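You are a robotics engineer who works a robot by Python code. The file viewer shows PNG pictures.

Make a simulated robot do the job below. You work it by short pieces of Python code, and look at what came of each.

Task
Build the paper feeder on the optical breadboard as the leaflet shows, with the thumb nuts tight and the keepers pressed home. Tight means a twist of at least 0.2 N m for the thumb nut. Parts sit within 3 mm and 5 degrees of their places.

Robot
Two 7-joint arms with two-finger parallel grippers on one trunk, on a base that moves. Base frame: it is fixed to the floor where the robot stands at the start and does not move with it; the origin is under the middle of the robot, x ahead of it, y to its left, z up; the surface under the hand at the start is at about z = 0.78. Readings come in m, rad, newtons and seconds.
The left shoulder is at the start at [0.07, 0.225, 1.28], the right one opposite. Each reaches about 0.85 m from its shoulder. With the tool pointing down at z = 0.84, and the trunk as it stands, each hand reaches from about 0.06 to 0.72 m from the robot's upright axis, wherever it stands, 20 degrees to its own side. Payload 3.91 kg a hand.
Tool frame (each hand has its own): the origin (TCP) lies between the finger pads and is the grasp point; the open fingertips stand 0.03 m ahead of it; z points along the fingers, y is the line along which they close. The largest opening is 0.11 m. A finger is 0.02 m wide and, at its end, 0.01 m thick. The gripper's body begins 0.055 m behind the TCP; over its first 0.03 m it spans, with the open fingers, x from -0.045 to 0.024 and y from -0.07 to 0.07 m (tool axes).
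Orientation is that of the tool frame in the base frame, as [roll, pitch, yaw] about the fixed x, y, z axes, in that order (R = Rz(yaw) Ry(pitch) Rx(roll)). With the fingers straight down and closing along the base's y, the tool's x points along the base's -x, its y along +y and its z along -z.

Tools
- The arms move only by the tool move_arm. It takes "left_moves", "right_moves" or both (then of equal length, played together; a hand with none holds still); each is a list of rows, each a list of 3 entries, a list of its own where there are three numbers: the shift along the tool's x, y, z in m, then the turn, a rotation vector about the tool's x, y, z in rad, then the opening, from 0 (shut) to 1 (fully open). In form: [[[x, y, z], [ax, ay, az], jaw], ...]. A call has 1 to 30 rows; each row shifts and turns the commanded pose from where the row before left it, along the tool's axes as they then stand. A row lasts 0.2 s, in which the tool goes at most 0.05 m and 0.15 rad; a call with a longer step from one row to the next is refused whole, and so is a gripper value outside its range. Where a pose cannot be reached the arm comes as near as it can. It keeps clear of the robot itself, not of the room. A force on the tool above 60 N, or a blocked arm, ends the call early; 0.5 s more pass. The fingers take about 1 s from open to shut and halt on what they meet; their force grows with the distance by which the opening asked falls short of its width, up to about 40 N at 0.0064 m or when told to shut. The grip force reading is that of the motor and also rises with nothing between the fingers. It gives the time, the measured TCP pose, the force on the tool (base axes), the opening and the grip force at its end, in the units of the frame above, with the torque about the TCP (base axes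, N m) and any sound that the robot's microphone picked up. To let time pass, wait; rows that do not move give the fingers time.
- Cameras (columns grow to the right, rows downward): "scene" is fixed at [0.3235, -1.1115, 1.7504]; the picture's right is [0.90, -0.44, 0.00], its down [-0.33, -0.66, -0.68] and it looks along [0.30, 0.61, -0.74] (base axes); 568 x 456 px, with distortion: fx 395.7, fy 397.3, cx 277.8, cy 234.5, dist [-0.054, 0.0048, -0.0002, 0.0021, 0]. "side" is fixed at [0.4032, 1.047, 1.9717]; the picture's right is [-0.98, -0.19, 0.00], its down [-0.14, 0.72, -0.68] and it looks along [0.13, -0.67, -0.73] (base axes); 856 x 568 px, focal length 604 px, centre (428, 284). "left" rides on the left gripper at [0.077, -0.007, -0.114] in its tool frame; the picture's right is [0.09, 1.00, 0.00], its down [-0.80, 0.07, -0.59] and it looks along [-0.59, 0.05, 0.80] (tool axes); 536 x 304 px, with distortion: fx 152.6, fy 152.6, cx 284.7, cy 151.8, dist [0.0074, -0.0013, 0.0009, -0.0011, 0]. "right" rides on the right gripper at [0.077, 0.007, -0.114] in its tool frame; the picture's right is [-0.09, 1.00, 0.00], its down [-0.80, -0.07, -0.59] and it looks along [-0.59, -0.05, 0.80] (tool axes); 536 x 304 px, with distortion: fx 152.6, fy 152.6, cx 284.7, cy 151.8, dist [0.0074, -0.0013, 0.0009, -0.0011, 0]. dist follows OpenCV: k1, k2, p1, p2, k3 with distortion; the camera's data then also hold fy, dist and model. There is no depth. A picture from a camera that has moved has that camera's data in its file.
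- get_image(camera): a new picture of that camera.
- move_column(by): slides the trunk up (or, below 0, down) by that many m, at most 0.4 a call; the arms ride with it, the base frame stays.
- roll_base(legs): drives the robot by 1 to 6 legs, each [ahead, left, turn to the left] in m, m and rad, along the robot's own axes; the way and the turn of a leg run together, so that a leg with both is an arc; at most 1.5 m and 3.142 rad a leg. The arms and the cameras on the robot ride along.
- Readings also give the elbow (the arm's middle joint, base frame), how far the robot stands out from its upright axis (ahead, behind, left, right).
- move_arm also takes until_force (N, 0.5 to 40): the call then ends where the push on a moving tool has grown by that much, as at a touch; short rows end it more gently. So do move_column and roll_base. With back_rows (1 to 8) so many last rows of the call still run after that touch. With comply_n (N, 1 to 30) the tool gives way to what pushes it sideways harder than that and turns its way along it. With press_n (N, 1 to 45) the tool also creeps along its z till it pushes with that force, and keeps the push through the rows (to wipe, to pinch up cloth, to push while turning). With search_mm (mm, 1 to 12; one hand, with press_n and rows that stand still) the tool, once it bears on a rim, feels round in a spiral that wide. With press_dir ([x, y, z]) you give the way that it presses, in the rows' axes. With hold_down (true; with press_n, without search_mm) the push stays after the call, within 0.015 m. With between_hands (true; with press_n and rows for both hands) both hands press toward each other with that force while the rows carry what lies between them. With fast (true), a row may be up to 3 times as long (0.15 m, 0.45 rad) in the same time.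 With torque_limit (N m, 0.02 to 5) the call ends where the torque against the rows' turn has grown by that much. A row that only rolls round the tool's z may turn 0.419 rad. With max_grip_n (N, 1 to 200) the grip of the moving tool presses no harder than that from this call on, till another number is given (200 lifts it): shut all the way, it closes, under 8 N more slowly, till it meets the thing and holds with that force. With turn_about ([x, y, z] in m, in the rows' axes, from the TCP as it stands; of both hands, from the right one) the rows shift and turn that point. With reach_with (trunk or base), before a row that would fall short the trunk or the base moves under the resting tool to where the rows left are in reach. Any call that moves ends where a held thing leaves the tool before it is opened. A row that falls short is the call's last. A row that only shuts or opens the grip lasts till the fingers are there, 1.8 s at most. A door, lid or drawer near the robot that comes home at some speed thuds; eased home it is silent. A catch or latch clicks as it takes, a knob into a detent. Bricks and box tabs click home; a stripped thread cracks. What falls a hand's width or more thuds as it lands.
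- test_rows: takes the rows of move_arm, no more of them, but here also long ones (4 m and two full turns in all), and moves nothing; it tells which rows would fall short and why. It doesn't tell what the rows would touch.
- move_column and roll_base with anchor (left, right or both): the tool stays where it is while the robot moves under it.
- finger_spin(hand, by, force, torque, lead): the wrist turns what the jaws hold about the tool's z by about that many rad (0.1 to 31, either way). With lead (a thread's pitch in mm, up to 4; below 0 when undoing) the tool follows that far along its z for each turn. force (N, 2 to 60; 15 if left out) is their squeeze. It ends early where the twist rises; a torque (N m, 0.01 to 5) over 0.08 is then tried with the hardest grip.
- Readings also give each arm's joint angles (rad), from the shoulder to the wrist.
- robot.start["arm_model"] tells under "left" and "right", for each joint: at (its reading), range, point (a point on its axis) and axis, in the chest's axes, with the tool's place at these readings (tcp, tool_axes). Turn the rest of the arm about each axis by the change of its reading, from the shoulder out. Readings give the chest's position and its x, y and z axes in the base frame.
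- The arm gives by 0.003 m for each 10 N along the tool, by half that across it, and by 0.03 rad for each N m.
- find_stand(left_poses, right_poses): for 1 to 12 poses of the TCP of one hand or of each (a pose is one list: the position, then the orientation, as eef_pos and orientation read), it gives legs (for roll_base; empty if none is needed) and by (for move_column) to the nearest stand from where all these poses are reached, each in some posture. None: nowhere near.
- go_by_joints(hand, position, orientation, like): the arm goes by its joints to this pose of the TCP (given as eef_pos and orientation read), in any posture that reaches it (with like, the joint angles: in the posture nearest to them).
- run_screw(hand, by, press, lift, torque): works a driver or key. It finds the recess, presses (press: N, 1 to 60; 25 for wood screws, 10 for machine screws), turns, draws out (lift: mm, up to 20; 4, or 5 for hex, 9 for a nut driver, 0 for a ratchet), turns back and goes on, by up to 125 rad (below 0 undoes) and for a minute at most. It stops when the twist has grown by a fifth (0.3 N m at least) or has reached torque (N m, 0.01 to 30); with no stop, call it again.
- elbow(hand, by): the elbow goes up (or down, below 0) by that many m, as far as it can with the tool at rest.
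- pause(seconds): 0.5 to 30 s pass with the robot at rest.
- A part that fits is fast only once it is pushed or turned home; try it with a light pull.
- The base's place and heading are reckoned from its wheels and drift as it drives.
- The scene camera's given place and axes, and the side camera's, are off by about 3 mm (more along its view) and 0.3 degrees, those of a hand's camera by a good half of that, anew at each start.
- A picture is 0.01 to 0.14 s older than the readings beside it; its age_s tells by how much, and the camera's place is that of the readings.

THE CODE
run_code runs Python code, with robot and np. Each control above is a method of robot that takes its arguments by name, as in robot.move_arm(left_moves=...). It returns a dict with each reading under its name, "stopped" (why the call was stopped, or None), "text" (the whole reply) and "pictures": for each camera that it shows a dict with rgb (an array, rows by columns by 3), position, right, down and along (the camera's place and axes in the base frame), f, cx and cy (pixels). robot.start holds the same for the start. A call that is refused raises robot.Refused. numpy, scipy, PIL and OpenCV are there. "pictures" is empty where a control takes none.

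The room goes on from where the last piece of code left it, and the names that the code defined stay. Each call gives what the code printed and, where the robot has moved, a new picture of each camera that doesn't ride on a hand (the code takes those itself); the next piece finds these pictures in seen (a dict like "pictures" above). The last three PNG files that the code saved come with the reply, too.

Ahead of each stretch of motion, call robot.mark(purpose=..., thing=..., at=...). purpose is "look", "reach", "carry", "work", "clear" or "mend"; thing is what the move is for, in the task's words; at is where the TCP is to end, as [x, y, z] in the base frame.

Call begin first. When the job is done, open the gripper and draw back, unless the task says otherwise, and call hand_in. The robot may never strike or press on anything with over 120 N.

Request:
begin()

```text
The code runs in /workdir/runs/start0.
clock: 0.0
left_eef_pos: [0.4943, 0.2545, 1.0702]
left_orientation: [3.141, -0.002, 3.141]
left_wrist_force: [-0.2, -0.5, 0.3]
left_moment: [0.01, -0.01, -0.03]
left_grip_width: 0.11
left_gripper_force: 0.0
left_joint angles: [1.988, 0.843, -1.953, 1.733, -1.463, 0.257, 2.423]
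left_elbow: [0.2671, 0.4382, 1.3565]
right_eef_pos: [0.4101, -0.1702, 1.0728]
right_orientation: [-3.14, -0.001, -3.14]
right_wrist_force: [-0.9, 0.4, -0.2]
right_moment: [-0.02, -0.01, 0.01]
right_grip_width: 0.1099
right_gripper_force: 0.0
right_joint angles: [1.967, 0.799, -1.827, 2.093, -1.463, 0.25, 2.843]
right_elbow: [0.2811, -0.4274, 1.36]
trunk travel left (down, up): [-0.775, 0.165]
robot x, y, heading: [0.0023, -0.0012, -0.007]
stands out: [0.547, 0.265, 0.514, 0.497]
chest position: [0.0057, 0.0013, 1.2803]
chest axes: [[1.0, 0.0, -0.0041], [0.0, 1.0, -0.0003], [0.0041, 0.0003, 1.0]]
at 0 s; pictures: scene, side
```

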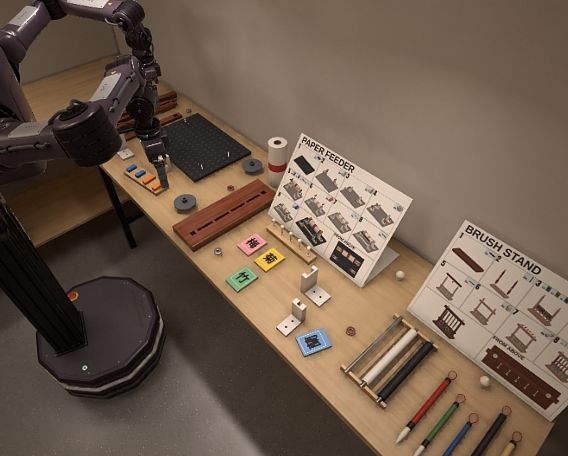

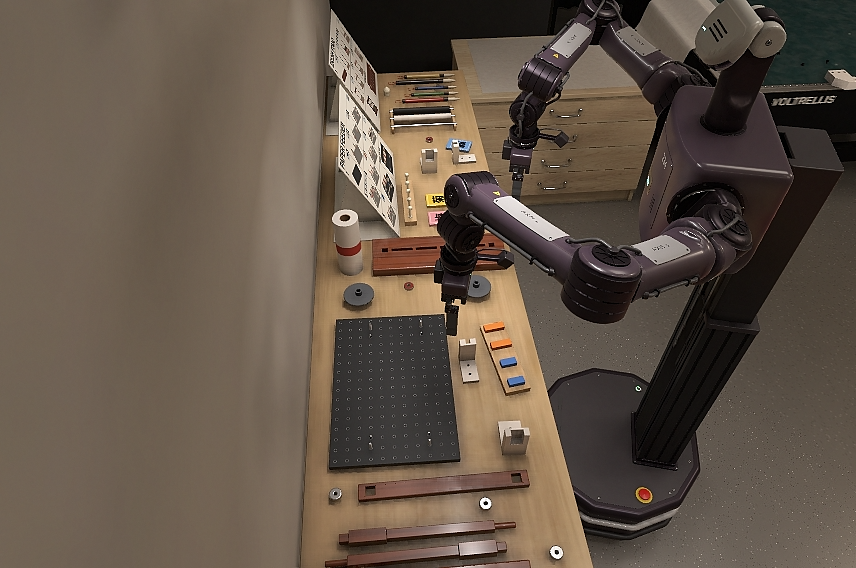

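```python
from PIL import Image
import cv2, os, json
print(robot.start.keys())
print(robot.start['arm_model'])
pics={}
for c in ['scene','side','left','right']:
    r=robot.get_image(camera=c)
    print(r.keys())
    p=r['pictures'][c]
    pics[c]=p
    print({k:v for k,v in p.items() if k!='rgb'})
    Image.fromarray(p['rgb']).save(f'{c}0.png')
im=Image.fromarray(pics['scene']['rgb']).crop((260,120,420,295)).resize((160*7,175*7),Image.LANCZOS); im.save('leaf.png')
Image.fromarray(pics['left']['rgb']).resize((1608,912),Image.LANCZOS).save('l.png')
Image.fromarray(pics['right']['rgb']).resize((1608,912),Image.LANCZOS).save('r.png')
```

```text
dict_keys(['stopped', 'text', 'clock', 'left_eef_pos', 'left_orientation', 'left_wrist_force', 'left_moment', 'left_grip_width', 'left_gripper_force', 'left_joint angles', 'left_elbow', 'right_eef_pos', 'right_orientation', 'right_wrist_force', 'right_moment', 'right_grip_width', 'right_gripper_force', 'right_joint angles', 'right_elbow', 'trunk travel left (down, up)', 'robot x, y, heading', 'stands out', 'chest position', 'chest axes', 'pictures', 'arm_model'])
{'left': {'at': [1.98793, 0.84334, -1.9525, 1.73311, -1.46259, 0.25674, 2.42269], 'range': [[-1.15192, 2.96706], [-0.40143, 2.56563], [-2.56563, 2.56563], [0.03491, 2.51327], [-1.46608, 1.46608], [-2.00713, 2.00713], [-3.00197, 3.00197]], 'point': [[0.0647, 0.1546, 0.0005], [0.0647, 0.2246, 0.0005], [0.1193, 0.2919, 0.025], [0.2624, 0.4363, 0.081], [0.4698, 0.2411, 0.0578], [0.4846, 0.2537, -0.0147], [0.485, 0.2537, -0.0697]], 'axis': [[0.0, -1.0, -0.0003], [-0.409, -0.0003, 0.9125], [-0.6068, -0.7468, -0.2722], [0.1256, 0.248, -0.9606], [-0.7257, -0.6373, -0.2594], [-0.6589, 0.7522, -0.0044], [-0.0072, -0.0004, 1.0]], 'slides': [False, False, False, False, False, False, False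], 'tcp': [0.486, 0.2538, -0.2047], 'tool_axes': [[-1.0, -0.0005, -0.0072], [-0.0005, 1.0, 0.0004], [0.0072, 0.0004, -1.0]]}, 'right': {'at': [1.96716, 0.79988, -1.82753, 2.09335, -1.46171, 0.24976, 2.84297], 'range': [[-1.15192, 2.96706], [-0.40143, 2.56563], [-2.56563, 2.56563], [0.03491, 2.51327], [-1.46608, 1.46608], [-2.00713, 2.00713], [-3.00197, 3.00197]], 'point': [[0.0647, -0.1554, 0.0004], [0.0647, -0.2254, 0.0004], [0.1224, -0.2899, 0.0248], [0.2719, -0.4271, 0.0826], [0.3814, -0.1643, 0.0582], [0.3996, -0.1698, -0.0144], [0.4, -0.1698, -0.0694]], 'axis': [[0.0, -1.0, -0.0003], [0.39, 0.0003, -0.9208], [0.6416, -0.7174, 0.2715], [-0.2095, 0.1766, 0.9617], [0.9242, -0.2853, 0.2537], [0.2945, 0.9556, 0.0018], [0.0071, -0.0003, -1.0]], 'slides': [False, False, False, False, False, False, False], 'tcp': [0.401, -0.1698, -0.2044], 'tool_axes': [[-1.0, 0.0004, -0.0071], [0.0004, 1.0, -0.0003], [0.0071, -0.0003, -1.0]]}}
dict_keys(['stopped', 'text', 'taken', 'pictures'])
{'position': array([ 0.3235, -1.1115,  1.7504]), 'right': array([ 0.8968, -0.4423,  0.    ]), 'down': array([-0.3253, -0.6594, -0.6777]), 'along': array([ 0.2998,  0.6078, -0.7353]), 'f': 395.7, 'cx': 277.8, 'cy': 234.5, 'fy': 397.3, 'dist': array([-0.054 ,  0.0048, -0.0002,  0.0021,  0.    ]), 'model': 'radial', 'age_s': 0.051}
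dict_keys(['stopped', 'text', 'taken', 'pictures'])
{'position': array([0.4032, 1.047 , 1.9717]), 'right': array([-0.9819, -0.1893,  0.    ]), 'down': array([-0.1383,  0.7174, -0.6828]), 'along': array([ 0.1293, -0.6704, -0.7306]), 'f': 604.1, 'cx': 428.0, 'cy': 284.0, 'age_s': 0.023}
dict_keys(['stopped', 'text', 'taken', 'pictures'])
{'position': array([0.4178, 0.2475, 1.1851]), 'right': array([-8.810e-02,  9.961e-01, -7.000e-04]), 'down': array([0.8018, 0.0714, 0.5933]), 'along': array([ 0.5911,  0.0517, -0.805 ]), 'f': 152.6, 'cx': 284.7, 'cy': 151.8, 'fy': 152.6, 'dist': array([ 0.0074, -0.0013,  0.0009, -0.0011,  0.    ]), 'model': 'radial', 'age_s': 0.032}
dict_keys(['stopped', 'text', 'taken', 'pictures'])
{'position': array([ 0.3339, -0.1618,  1.1867]), 'right': array([ 8.780e-02,  9.962e-01, -3.000e-04]), 'down': array([ 0.8016, -0.0705,  0.5937]), 'along': array([ 0.5914, -0.0524, -0.8047]), 'f': 152.6, 'cx': 284.7, 'cy': 151.8, 'fy': 152.6, 'dist': array([ 0.0074, -0.0013,  0.0009, -0.0011,  0.    ]), 'model': 'radial', 'age_s': 0.026}
at 0 s; pictures: leaf.png, l.png, r.png
```

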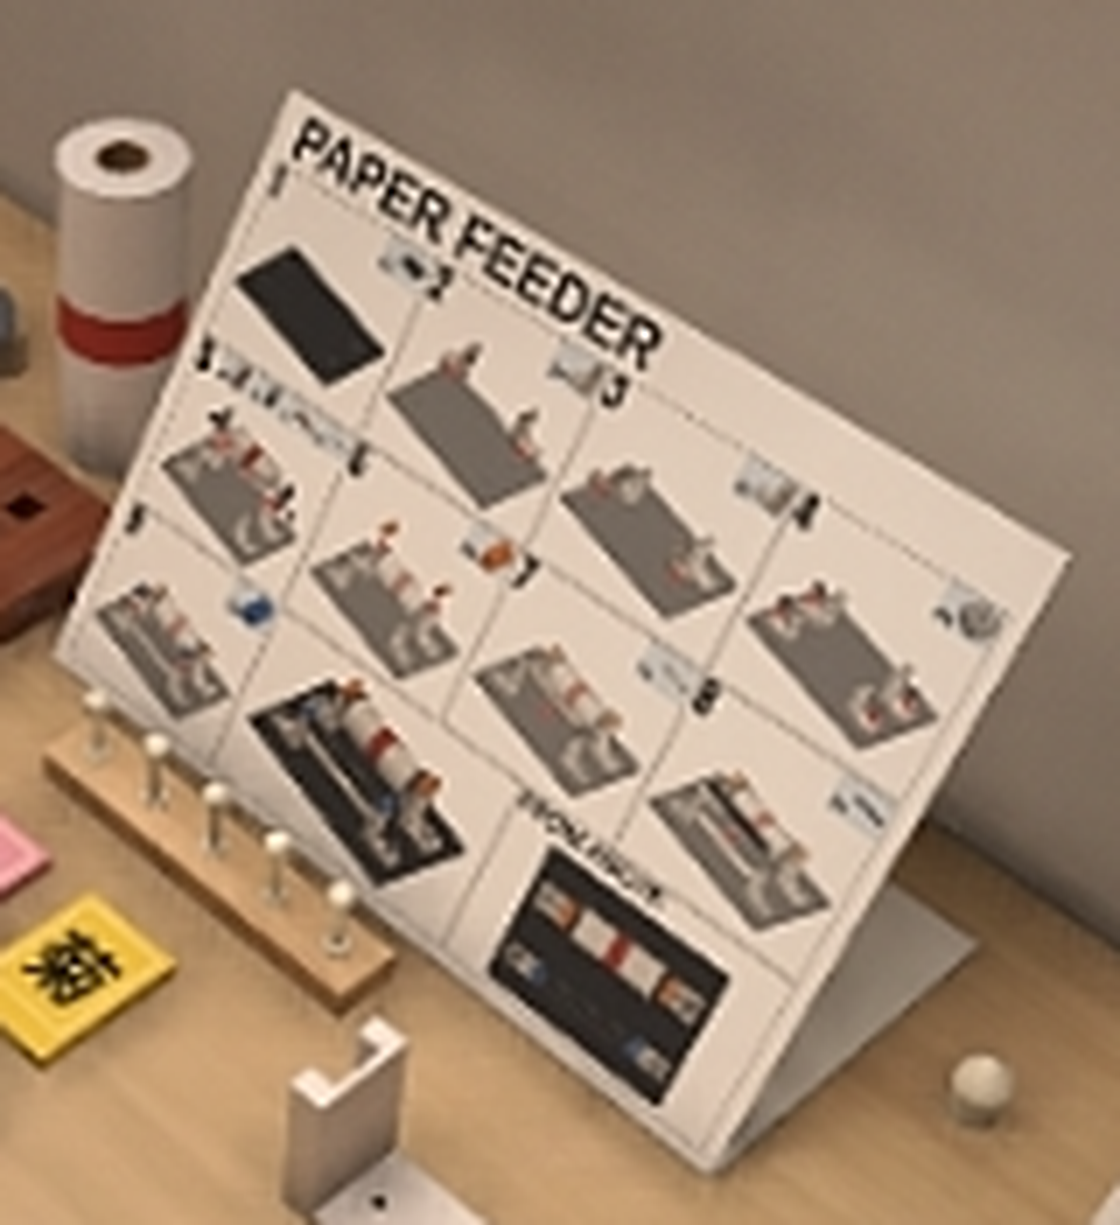

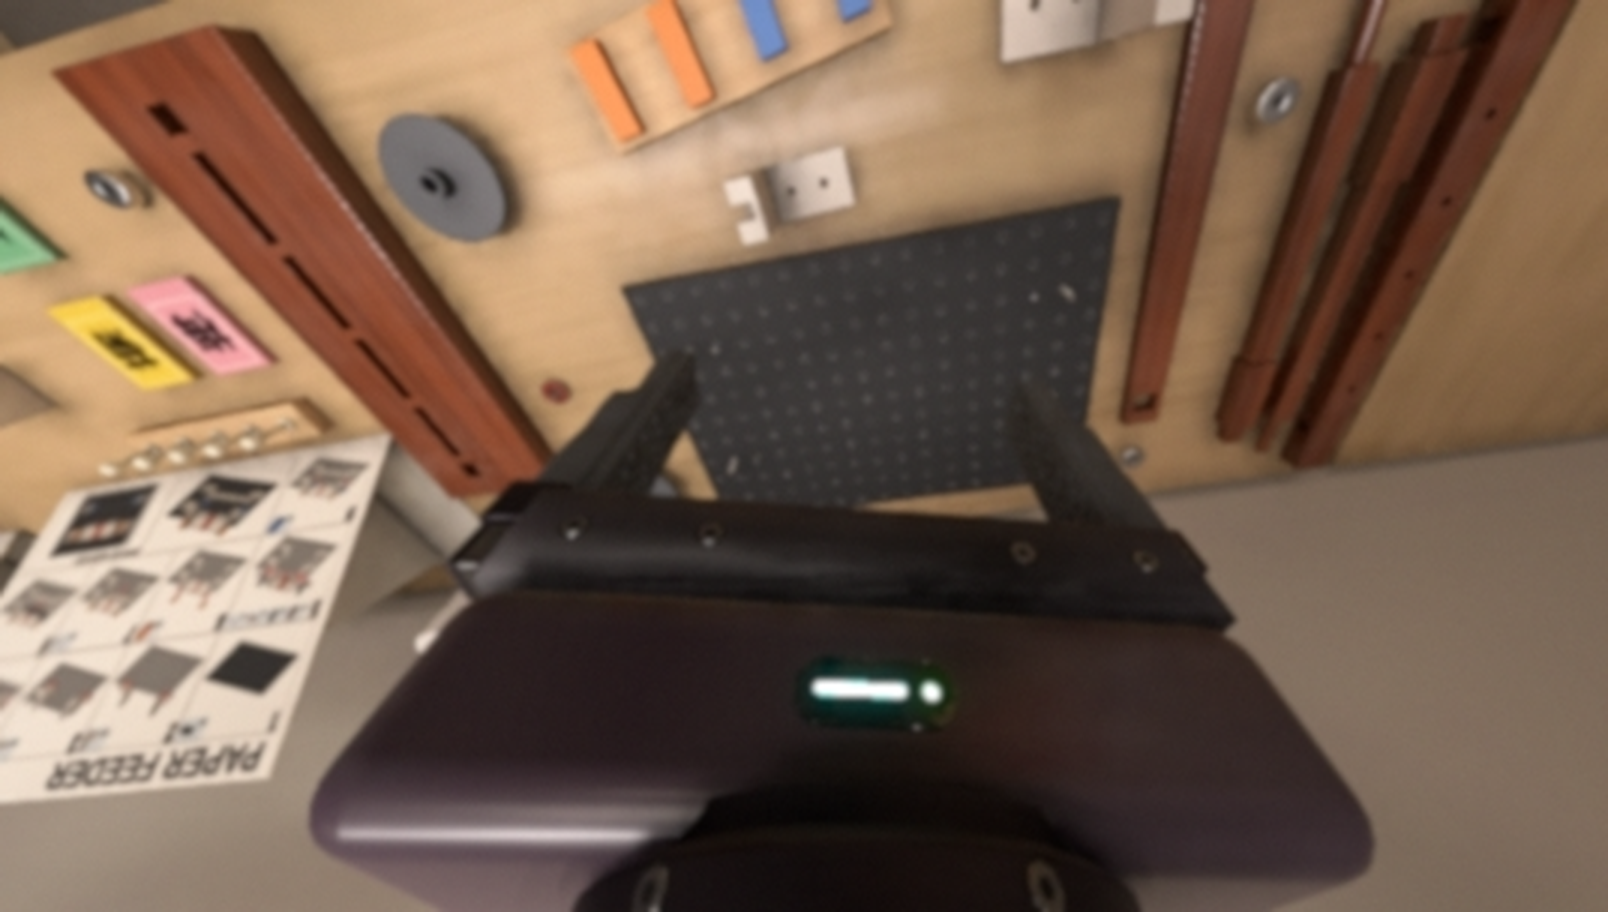

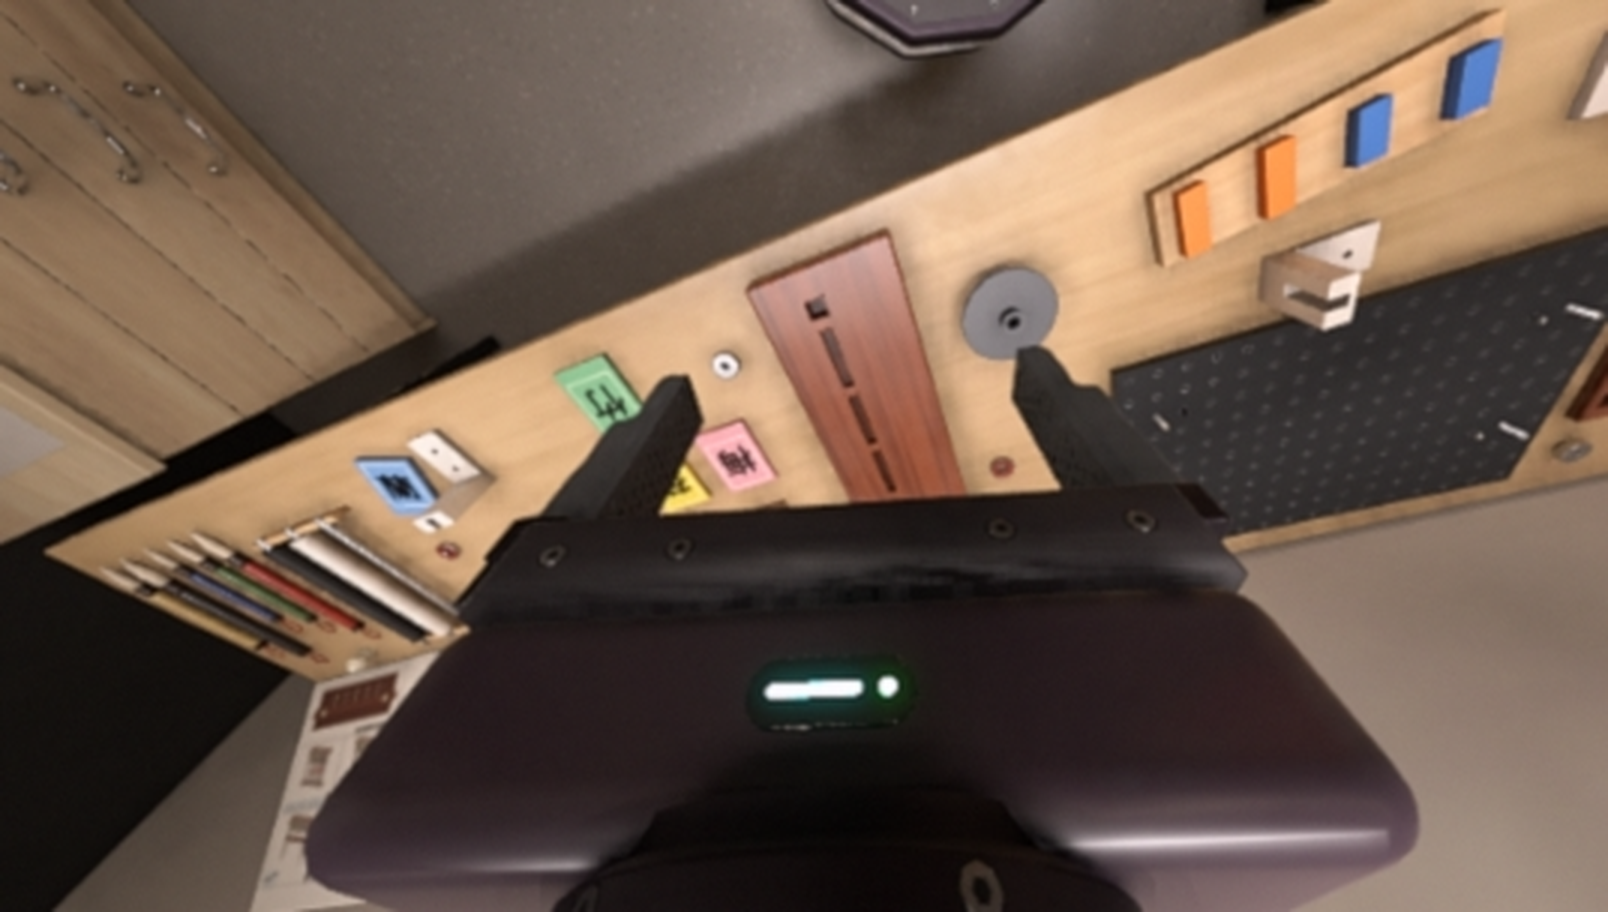

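```python
from scipy.spatial.transform import Rotation as Rot
from PIL import ImageDraw
np.set_printoptions(precision=4,suppress=True,linewidth=160)
def grab(c,n=1):
    ps=[robot.get_image(camera=c)['pictures'][c] for _ in range(n)]
    p=dict(ps[-1]); p['rgb']=np.mean([q['rgb'].astype(np.float32) for q in ps],0).round().astype(np.uint8); p['name']=c
    return p
def KD(p):
    K=np.array([[p['f'],0,p['cx']],[0,p.get('fy',p['f']),p['cy']],[0,0,1.]])
    return K,np.array(p.get('dist',np.zeros(5)),float)
def camR(p):
    R=np.array([p['right'],p['down'],p['along']],float)
    u,s,vt=np.linalg.svd(R); return u@vt
def proj(p,P):
    P=np.asarray(P,float); sh=P.shape[:-1]
    q=(P.reshape(-1,3)-p['position'])@camR(p).T
    K,d=KD(p)
    z=np.where(q[:,2]>1e-4,q[:,2],np.nan)
    x=q[:,0]/z;y=q[:,1]/z;r2=x*x+y*y
    k=1+d[0]*r2+d[1]*r2**2+d[4]*r2**3
    xd=x*k+2*d[2]*x*y+d[3]*(r2+2*x*x); yd=y*k+d[2]*(r2+2*y*y)+2*d[3]*x*y
    uv=np.stack([K[0,0]*xd+K[0,2],K[1,1]*yd+K[1,2]],-1)
    uv[r2>9]=np.nan
    return uv.reshape(sh+(2,))
def ray(p,uv):
    K,d=KD(p)
    n=cv2.undistortPointsIter(np.array(uv,float).reshape(-1,1,2),K,d,None,None,(3,50,1e-9)).reshape(-1,2)
    v=np.c_[n,np.ones(len(n))]@camR(p); v/=np.linalg.norm(v,axis=1)[:,None]
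    return v if np.ndim(uv)>1 else v[0]
def onz(p,uv,z):
    v=ray(p,uv); t=(z-p['position'][2])/v[...,2]
    return p['position']+v*np.asarray(t)[...,None]
def tri(obs):
    A=np.zeros((3,3));b=np.zeros(3)
    for p,uv in obs:
        v=ray(p,uv);M=np.eye(3)-np.outer(v,v);A+=M;b+=M@p['position']
    X=np.linalg.solve(A,b)
    return X,[np.round(proj(p,X)-uv,1) for p,uv in obs]
def planeview(p,O,U,V,w,h,res):
    jj,ii=np.meshgrid(np.arange(int(w/res)),np.arange(int(h/res)))
    P=np.asarray(O)+jj[...,None]*res*np.asarray(U)+ii[...,None]*res*np.asarray(V)
    uv=np.nan_to_num(proj(p,P),nan=-100).astype(np.float32)
    return cv2.remap(p['rgb'],uv[...,0],uv[...,1],cv2.INTER_CUBIC)
def ortho(p,x0,x1,y0,y1,z,res=0.001,grid=0.05,name=None):
    # picture: up = +x, right = -y
    im=Image.fromarray(planeview(p,[x1,y1,z],[0,-1,0],[-1,0,0],y1-y0,x1-x0,res))
    d=ImageDraw.Draw(im)
    if grid:
        for x in np.arange(np.ceil(x0/grid-1e-6)*grid,x1,grid):
            d.text((2,(x1-x)/res-10),f'{x:.2f}',fill=(0,255,255))
            for y in np.arange(np.ceil(y0/grid-1e-6)*grid,y1,grid):
                u,v=(y1-y)/res,(x1-x)/res
                d.line([u-3,v,u+3,v],fill=(0,255,255));d.line([u,v-3,u,v+3],fill=(0,255,255))
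        for y in np.arange(np.ceil(y0/grid-1e-6)*grid,y1,grid): d.text(((y1-y)/res+2,2),f'{y:.2f}',fill=(0,255,255))
    if name: im.save(name)
    return im
def crop(p,box,s,name=None,tick=10,pts=None,gamma=1):
    x0,y0,x1,y1=[int(round(b)) for b in box]
    jj,ii=np.meshgrid(np.arange((x1-x0)*s),np.arange((y1-y0)*s))
    a=cv2.remap(p['rgb'],(x0+jj/s).astype(np.float32),(y0+ii/s).astype(np.float32),cv2.INTER_CUBIC)
    if gamma!=1: a=(255*(a/255.)**gamma).astype(np.uint8)
    im=Image.fromarray(a); d=ImageDraw.Draw(im)
    if tick:
        for x in range(-(-x0//tick)*tick,x1,tick): d.line([(x-x0)*s,0,(x-x0)*s,6],fill=(0,255,255)); d.text(((x-x0)*s+2,6),str(x),fill=(0,255,255))
        for y in range(-(-y0//tick)*tick,y1,tick): d.line([0,(y-y0)*s,6,(y-y0)*s],fill=(0,255,255)); d.text((8,(y-y0)*s-5),str(y),fill=(0,255,255))
    if pts is not None:
        for u,v in np.asarray(pts).reshape(-1,2):
            if np.isfinite(u): u=(u-x0)*s;v=(v-y0)*s; d.line([u-4,v,u+4,v],fill=(0,255,0));d.line([u,v-4,u,v+4],fill=(0,255,0))
    if name: im.save(name)
    return im
S0=grab('scene',6);D0=grab('side',6);L0=grab('left',6);R0=grab('right',6)
ortho(S0,0.25,1.0,-1.1,0.7,0.78,0.001,0.1,'o1.png')
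ortho(D0,0.25,1.0,-1.1,0.7,0.78,0.001,0.1,'o2.png')
crop(D0,(315,270,575,568),5,'c1.png',20)
```

```text
at 0 s; pictures: o1.png, o2.png, c1.png
```

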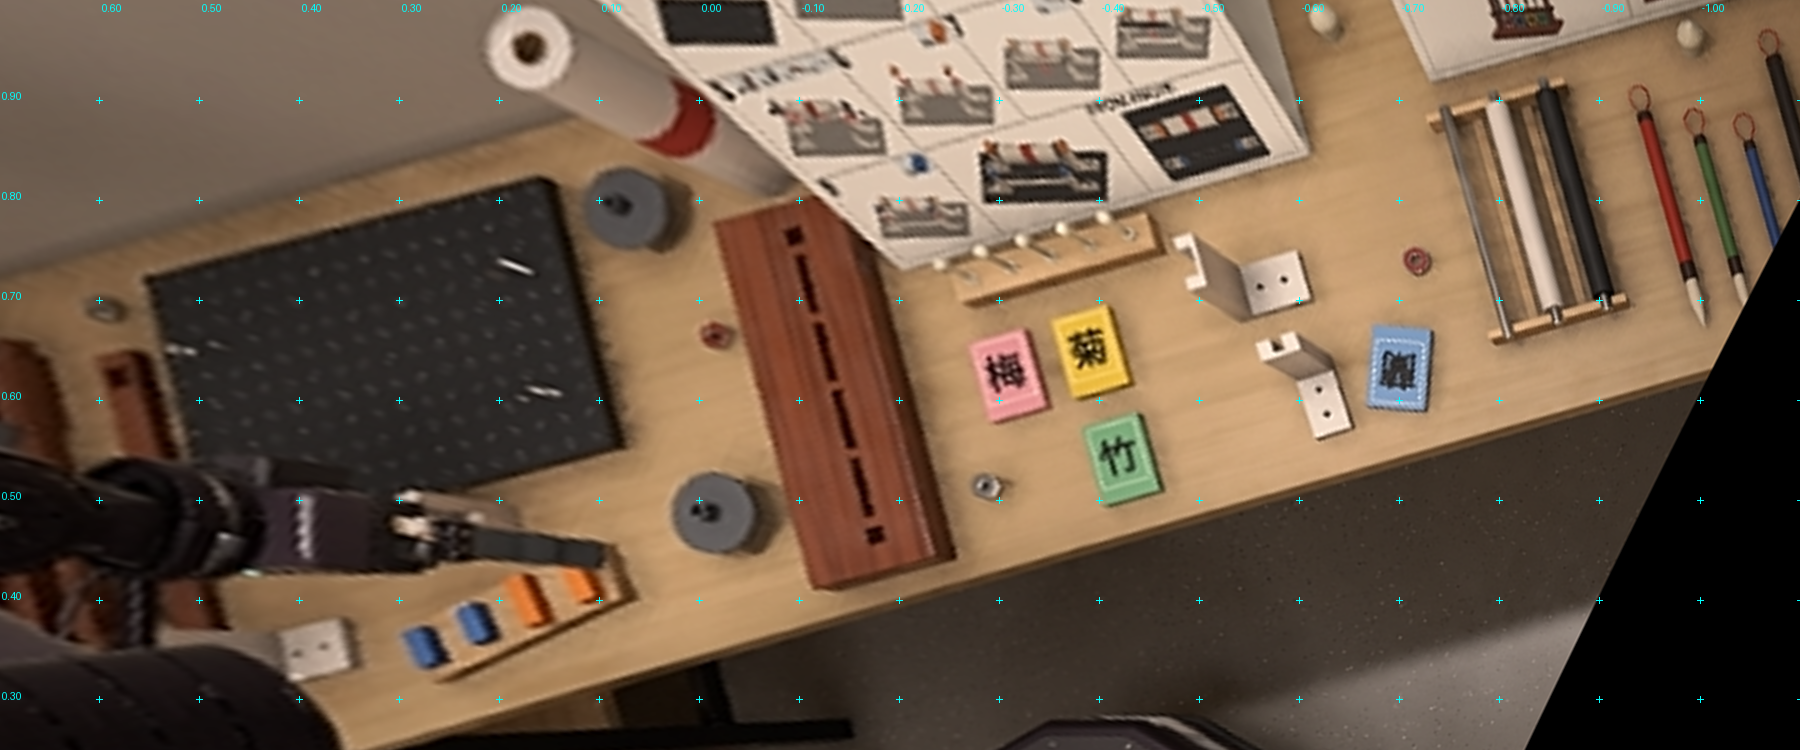

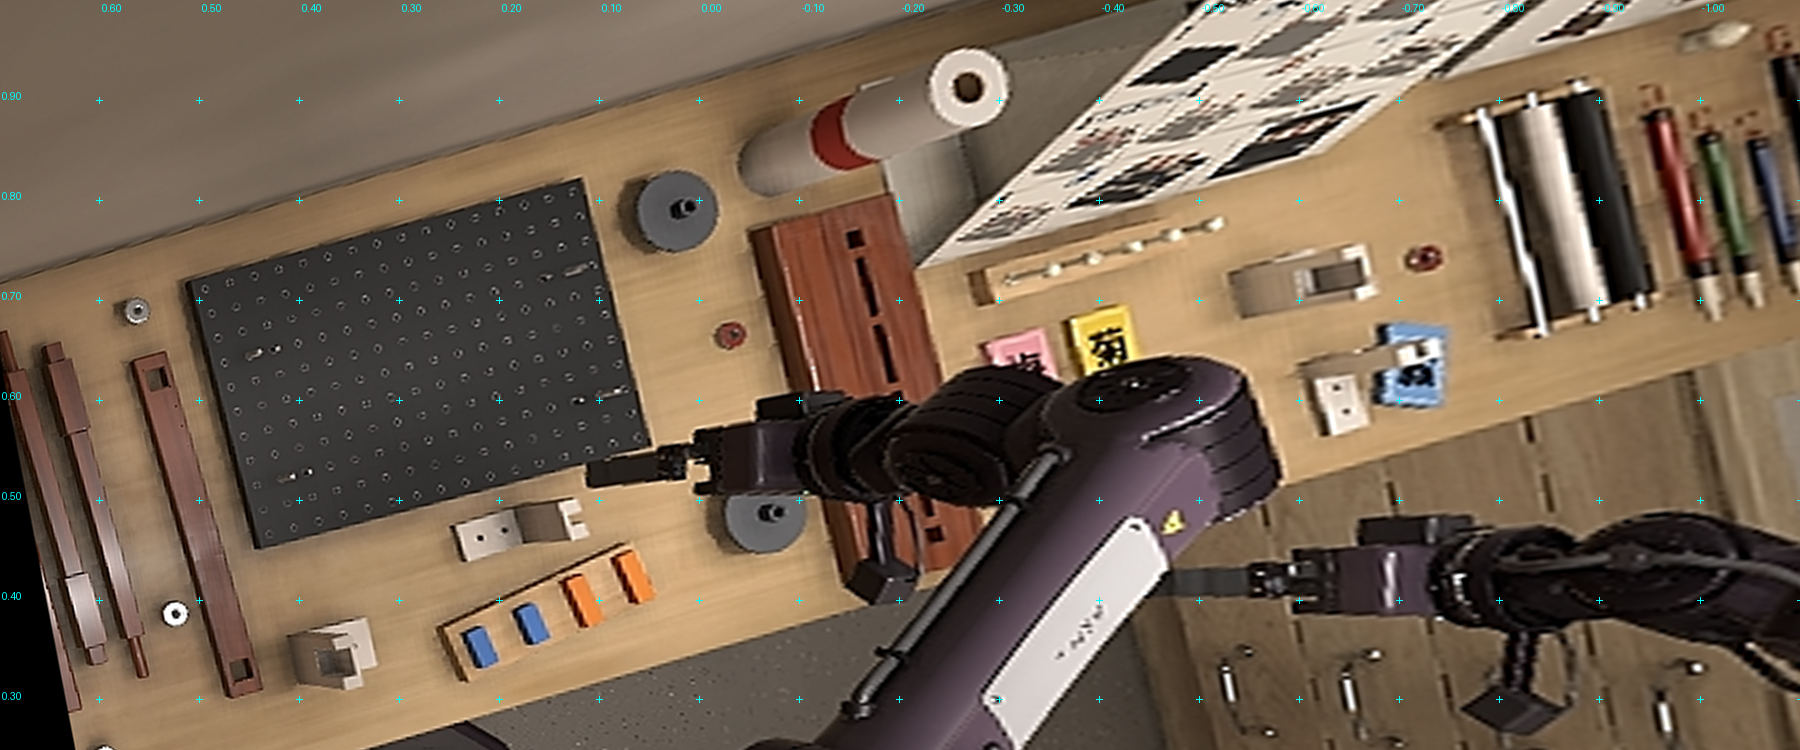

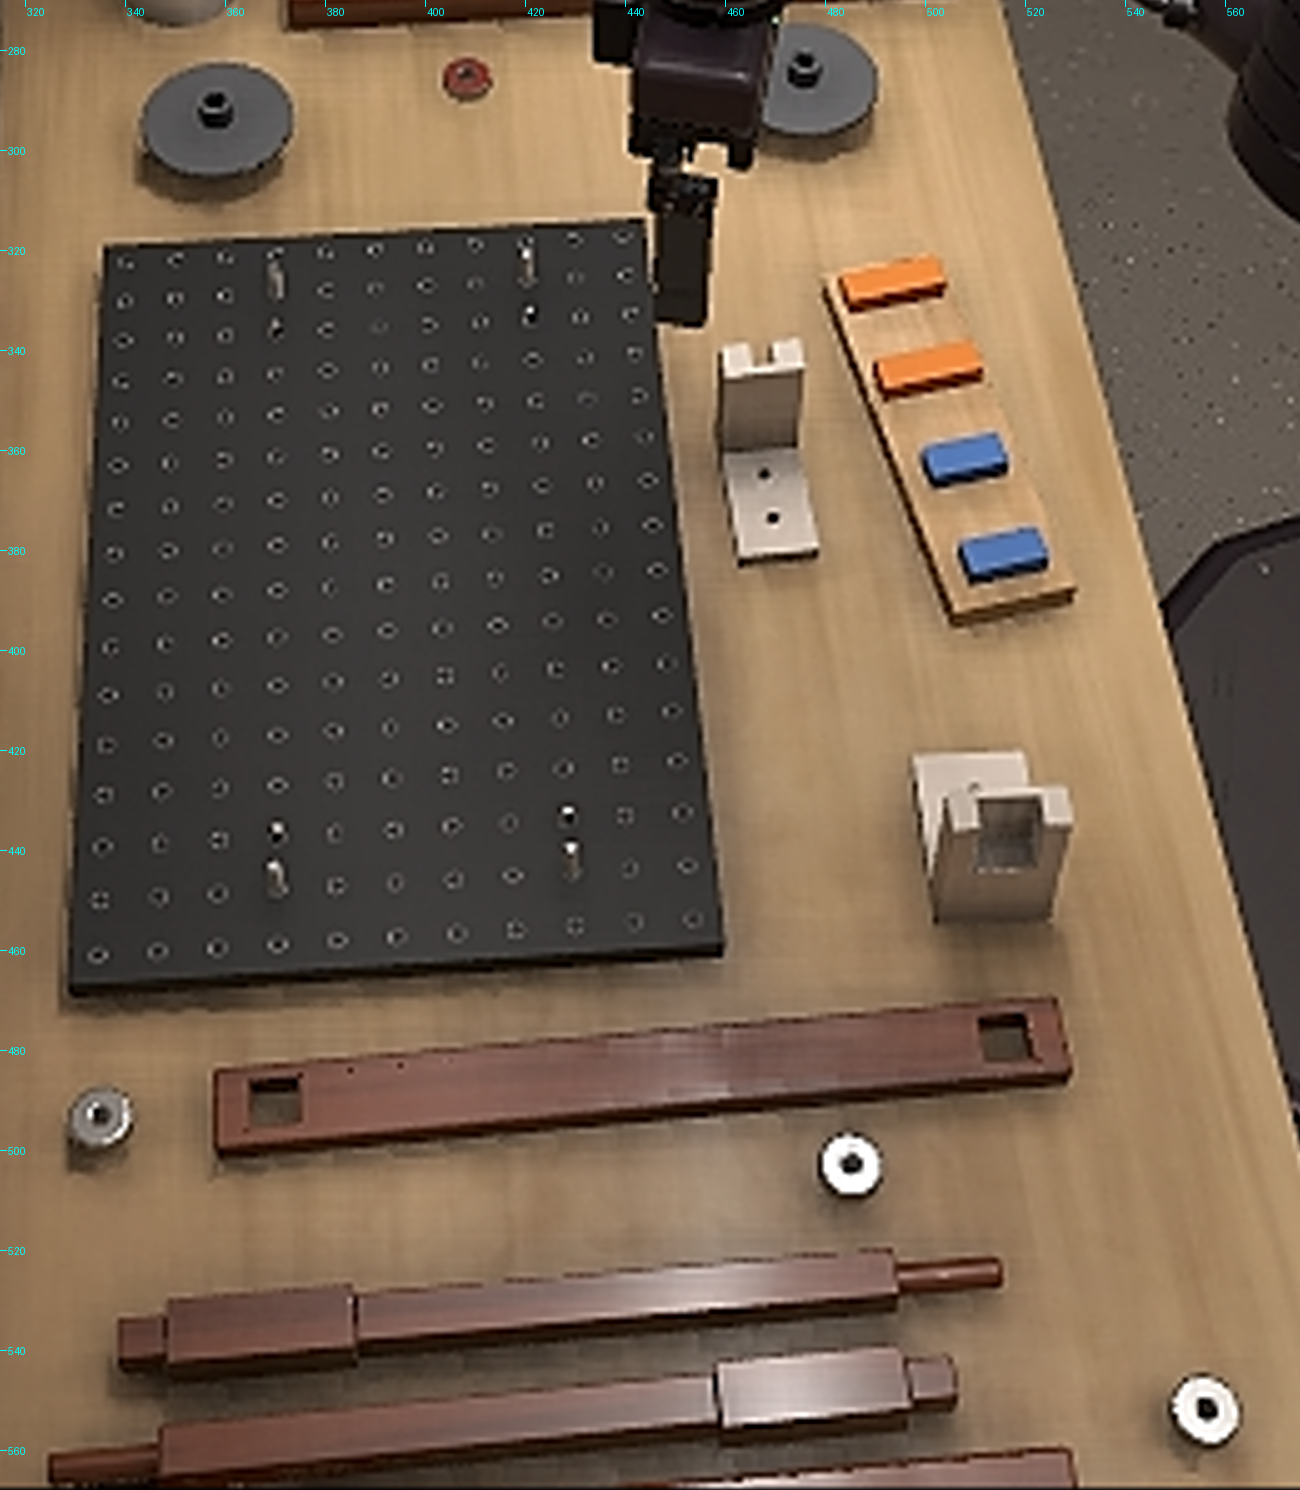

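```python
crop(D0,(320,0,500,280),5,'c1.png',20)
crop(S0,(255,120,425,300),7,'c2.png',10)
crop(S0,(265,255,445,420),7,'c3.png',10)
```

```text
at 0 s; pictures: c1.png, c2.png, c3.png
```

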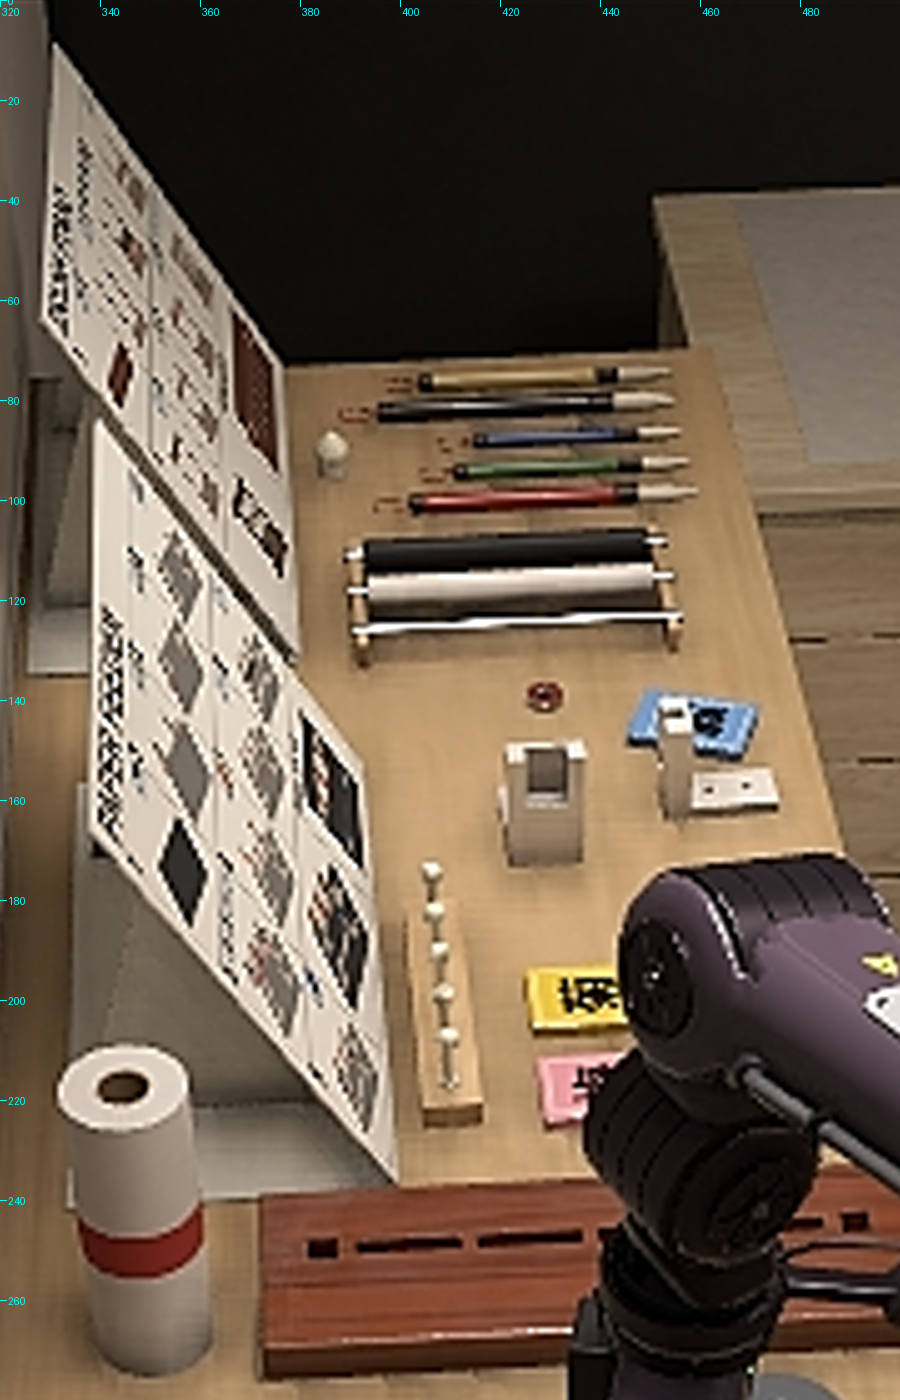

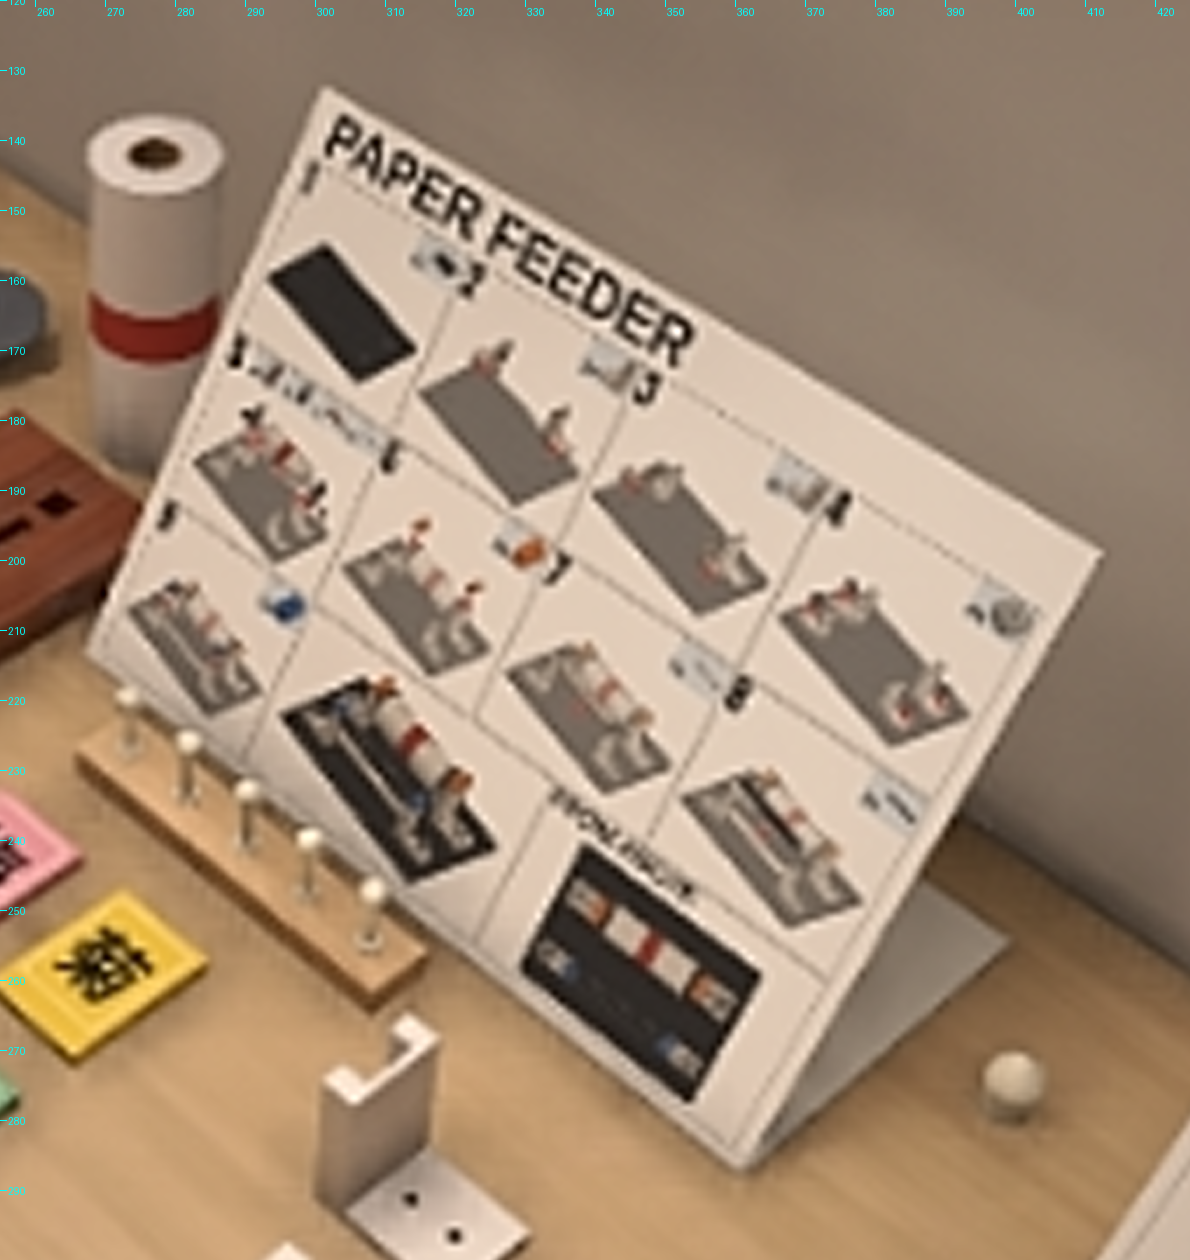

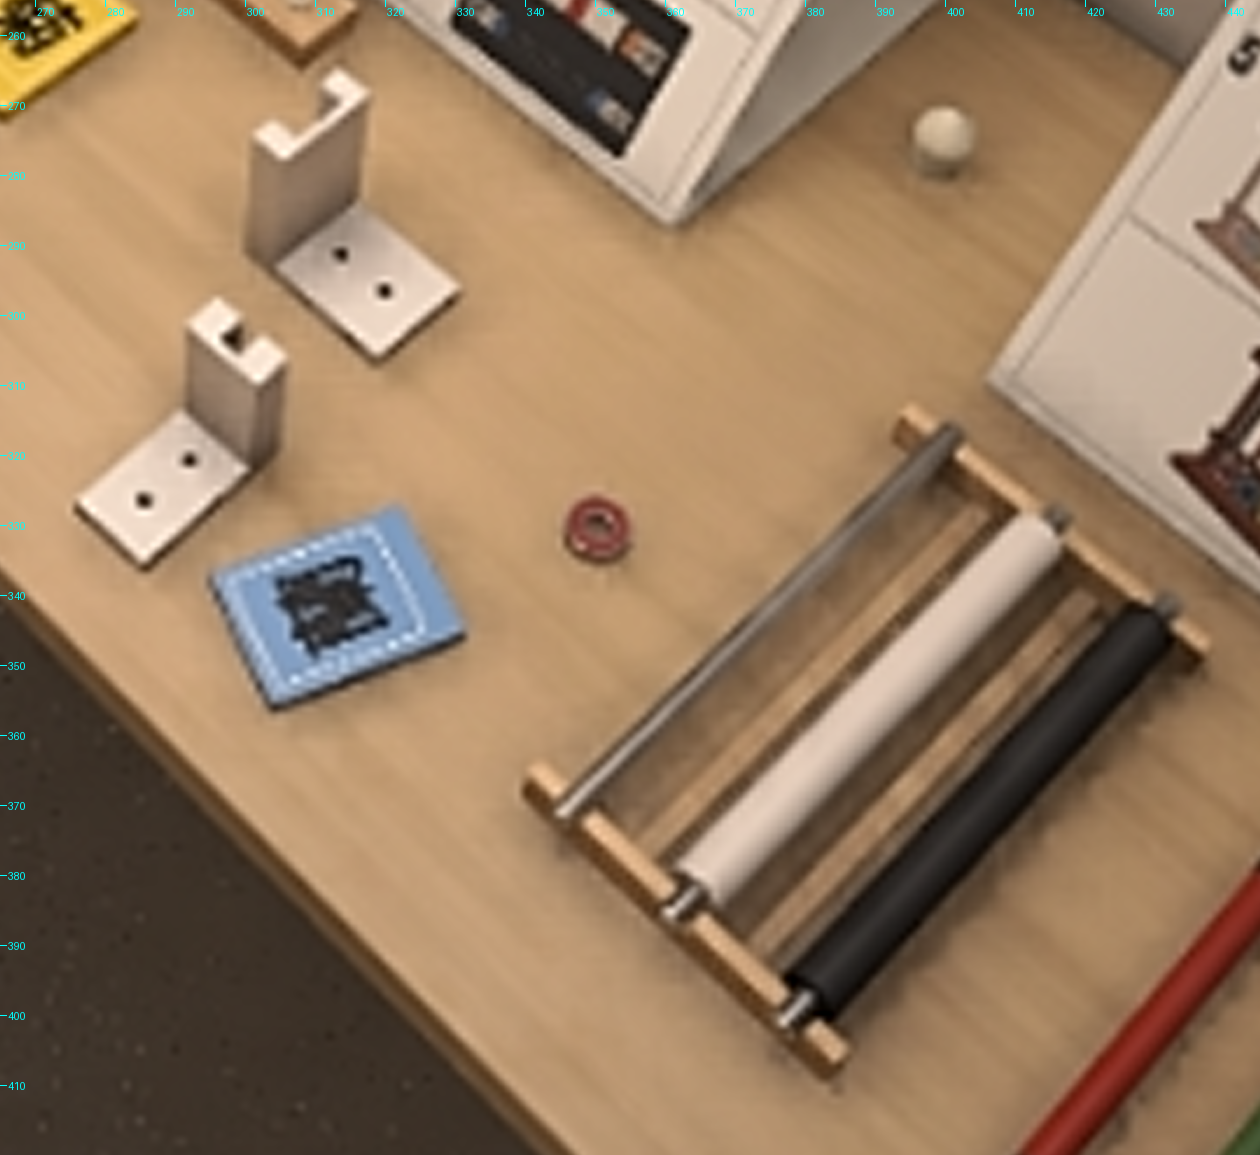

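```python
cs={'TL':((301.3,132.3),(337.8,166)),'TR':((412.6,199),(339.2,83.5)),'BL':((267,213.3),(399.5,236.5)),'BR':((361.3,287.5),(393,153))}
LF={}
for k,(a,b) in cs.items():
    X,e=tri([(S0,a),(D0,b)]);LF[k]=X;print(k,X,e)
for n,a,b in [('rolltop',(277.1,141.9),(344.5,217.3)),('bearing2',(350.4,330.5),(429,139.2)),('ball',(399.7,274),(386.3,89)),('hole',(285.6,326.3),(469.2,157)),('hole',(292.1,320.6),(461.7,158))]:
    print(n,tri([(S0,a),(D0,b)]))
U=LF['TR']-LF['TL'];W=np.linalg.norm(U);U/=W
V=LF['BL']-LF['TL'];H=np.linalg.norm(V);V/=H
print(W,H,U,V,U@V,np.cross(V,U))
Image.fromarray(planeview(S0,LF['TL'],U,V,W,H,0.0003)).save('leaf.png')
crop(S0,(100,80,300,260),7,'c2.png',10)
```

```text
TL [ 0.873  -0.1661  1.0456] [array([-0.,  0.]), array([-0., -0.])]
TR [ 0.9899 -0.5717  1.0448] [array([ 0.3, -0.2]), array([0.2, 0.2])]
BL [ 0.7281 -0.2087  0.7872] [array([ 0.3, -0.2]), array([0.4, 0.2])]
BR [ 0.8441 -0.6136  0.7851] [array([-0.1,  0.1]), array([-0.1, -0.1])]
rolltop (array([ 0.8352, -0.0684,  0.9615]), [array([ 0., -0.]), array([0., 0.])])
bearing2 (array([ 0.7391, -0.7179,  0.7839]), [array([ 0.3, -0.2]), array([0.3, 0.1])])
ball (array([ 0.8728, -0.7097,  0.9578]), [array([ 3.3, -2.2]), array([2.5, 1.8])])
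hole (array([ 0.5856, -0.6312,  0.7902]), [array([ 0.5, -0.3]), array([0.4, 0.2])])
hole (array([ 0.6097, -0.6227,  0.7889]), [array([ 0.4, -0.2]), array([0.4, 0.1])])
0.42205384121387607 0.29929095197659894 [ 0.2768 -0.9609 -0.0019] [-0.4841 -0.1421 -0.8634] 0.004125401099618105 [-0.8294 -0.2399  0.5045]
at 0 s; pictures: leaf.png, c2.png
```

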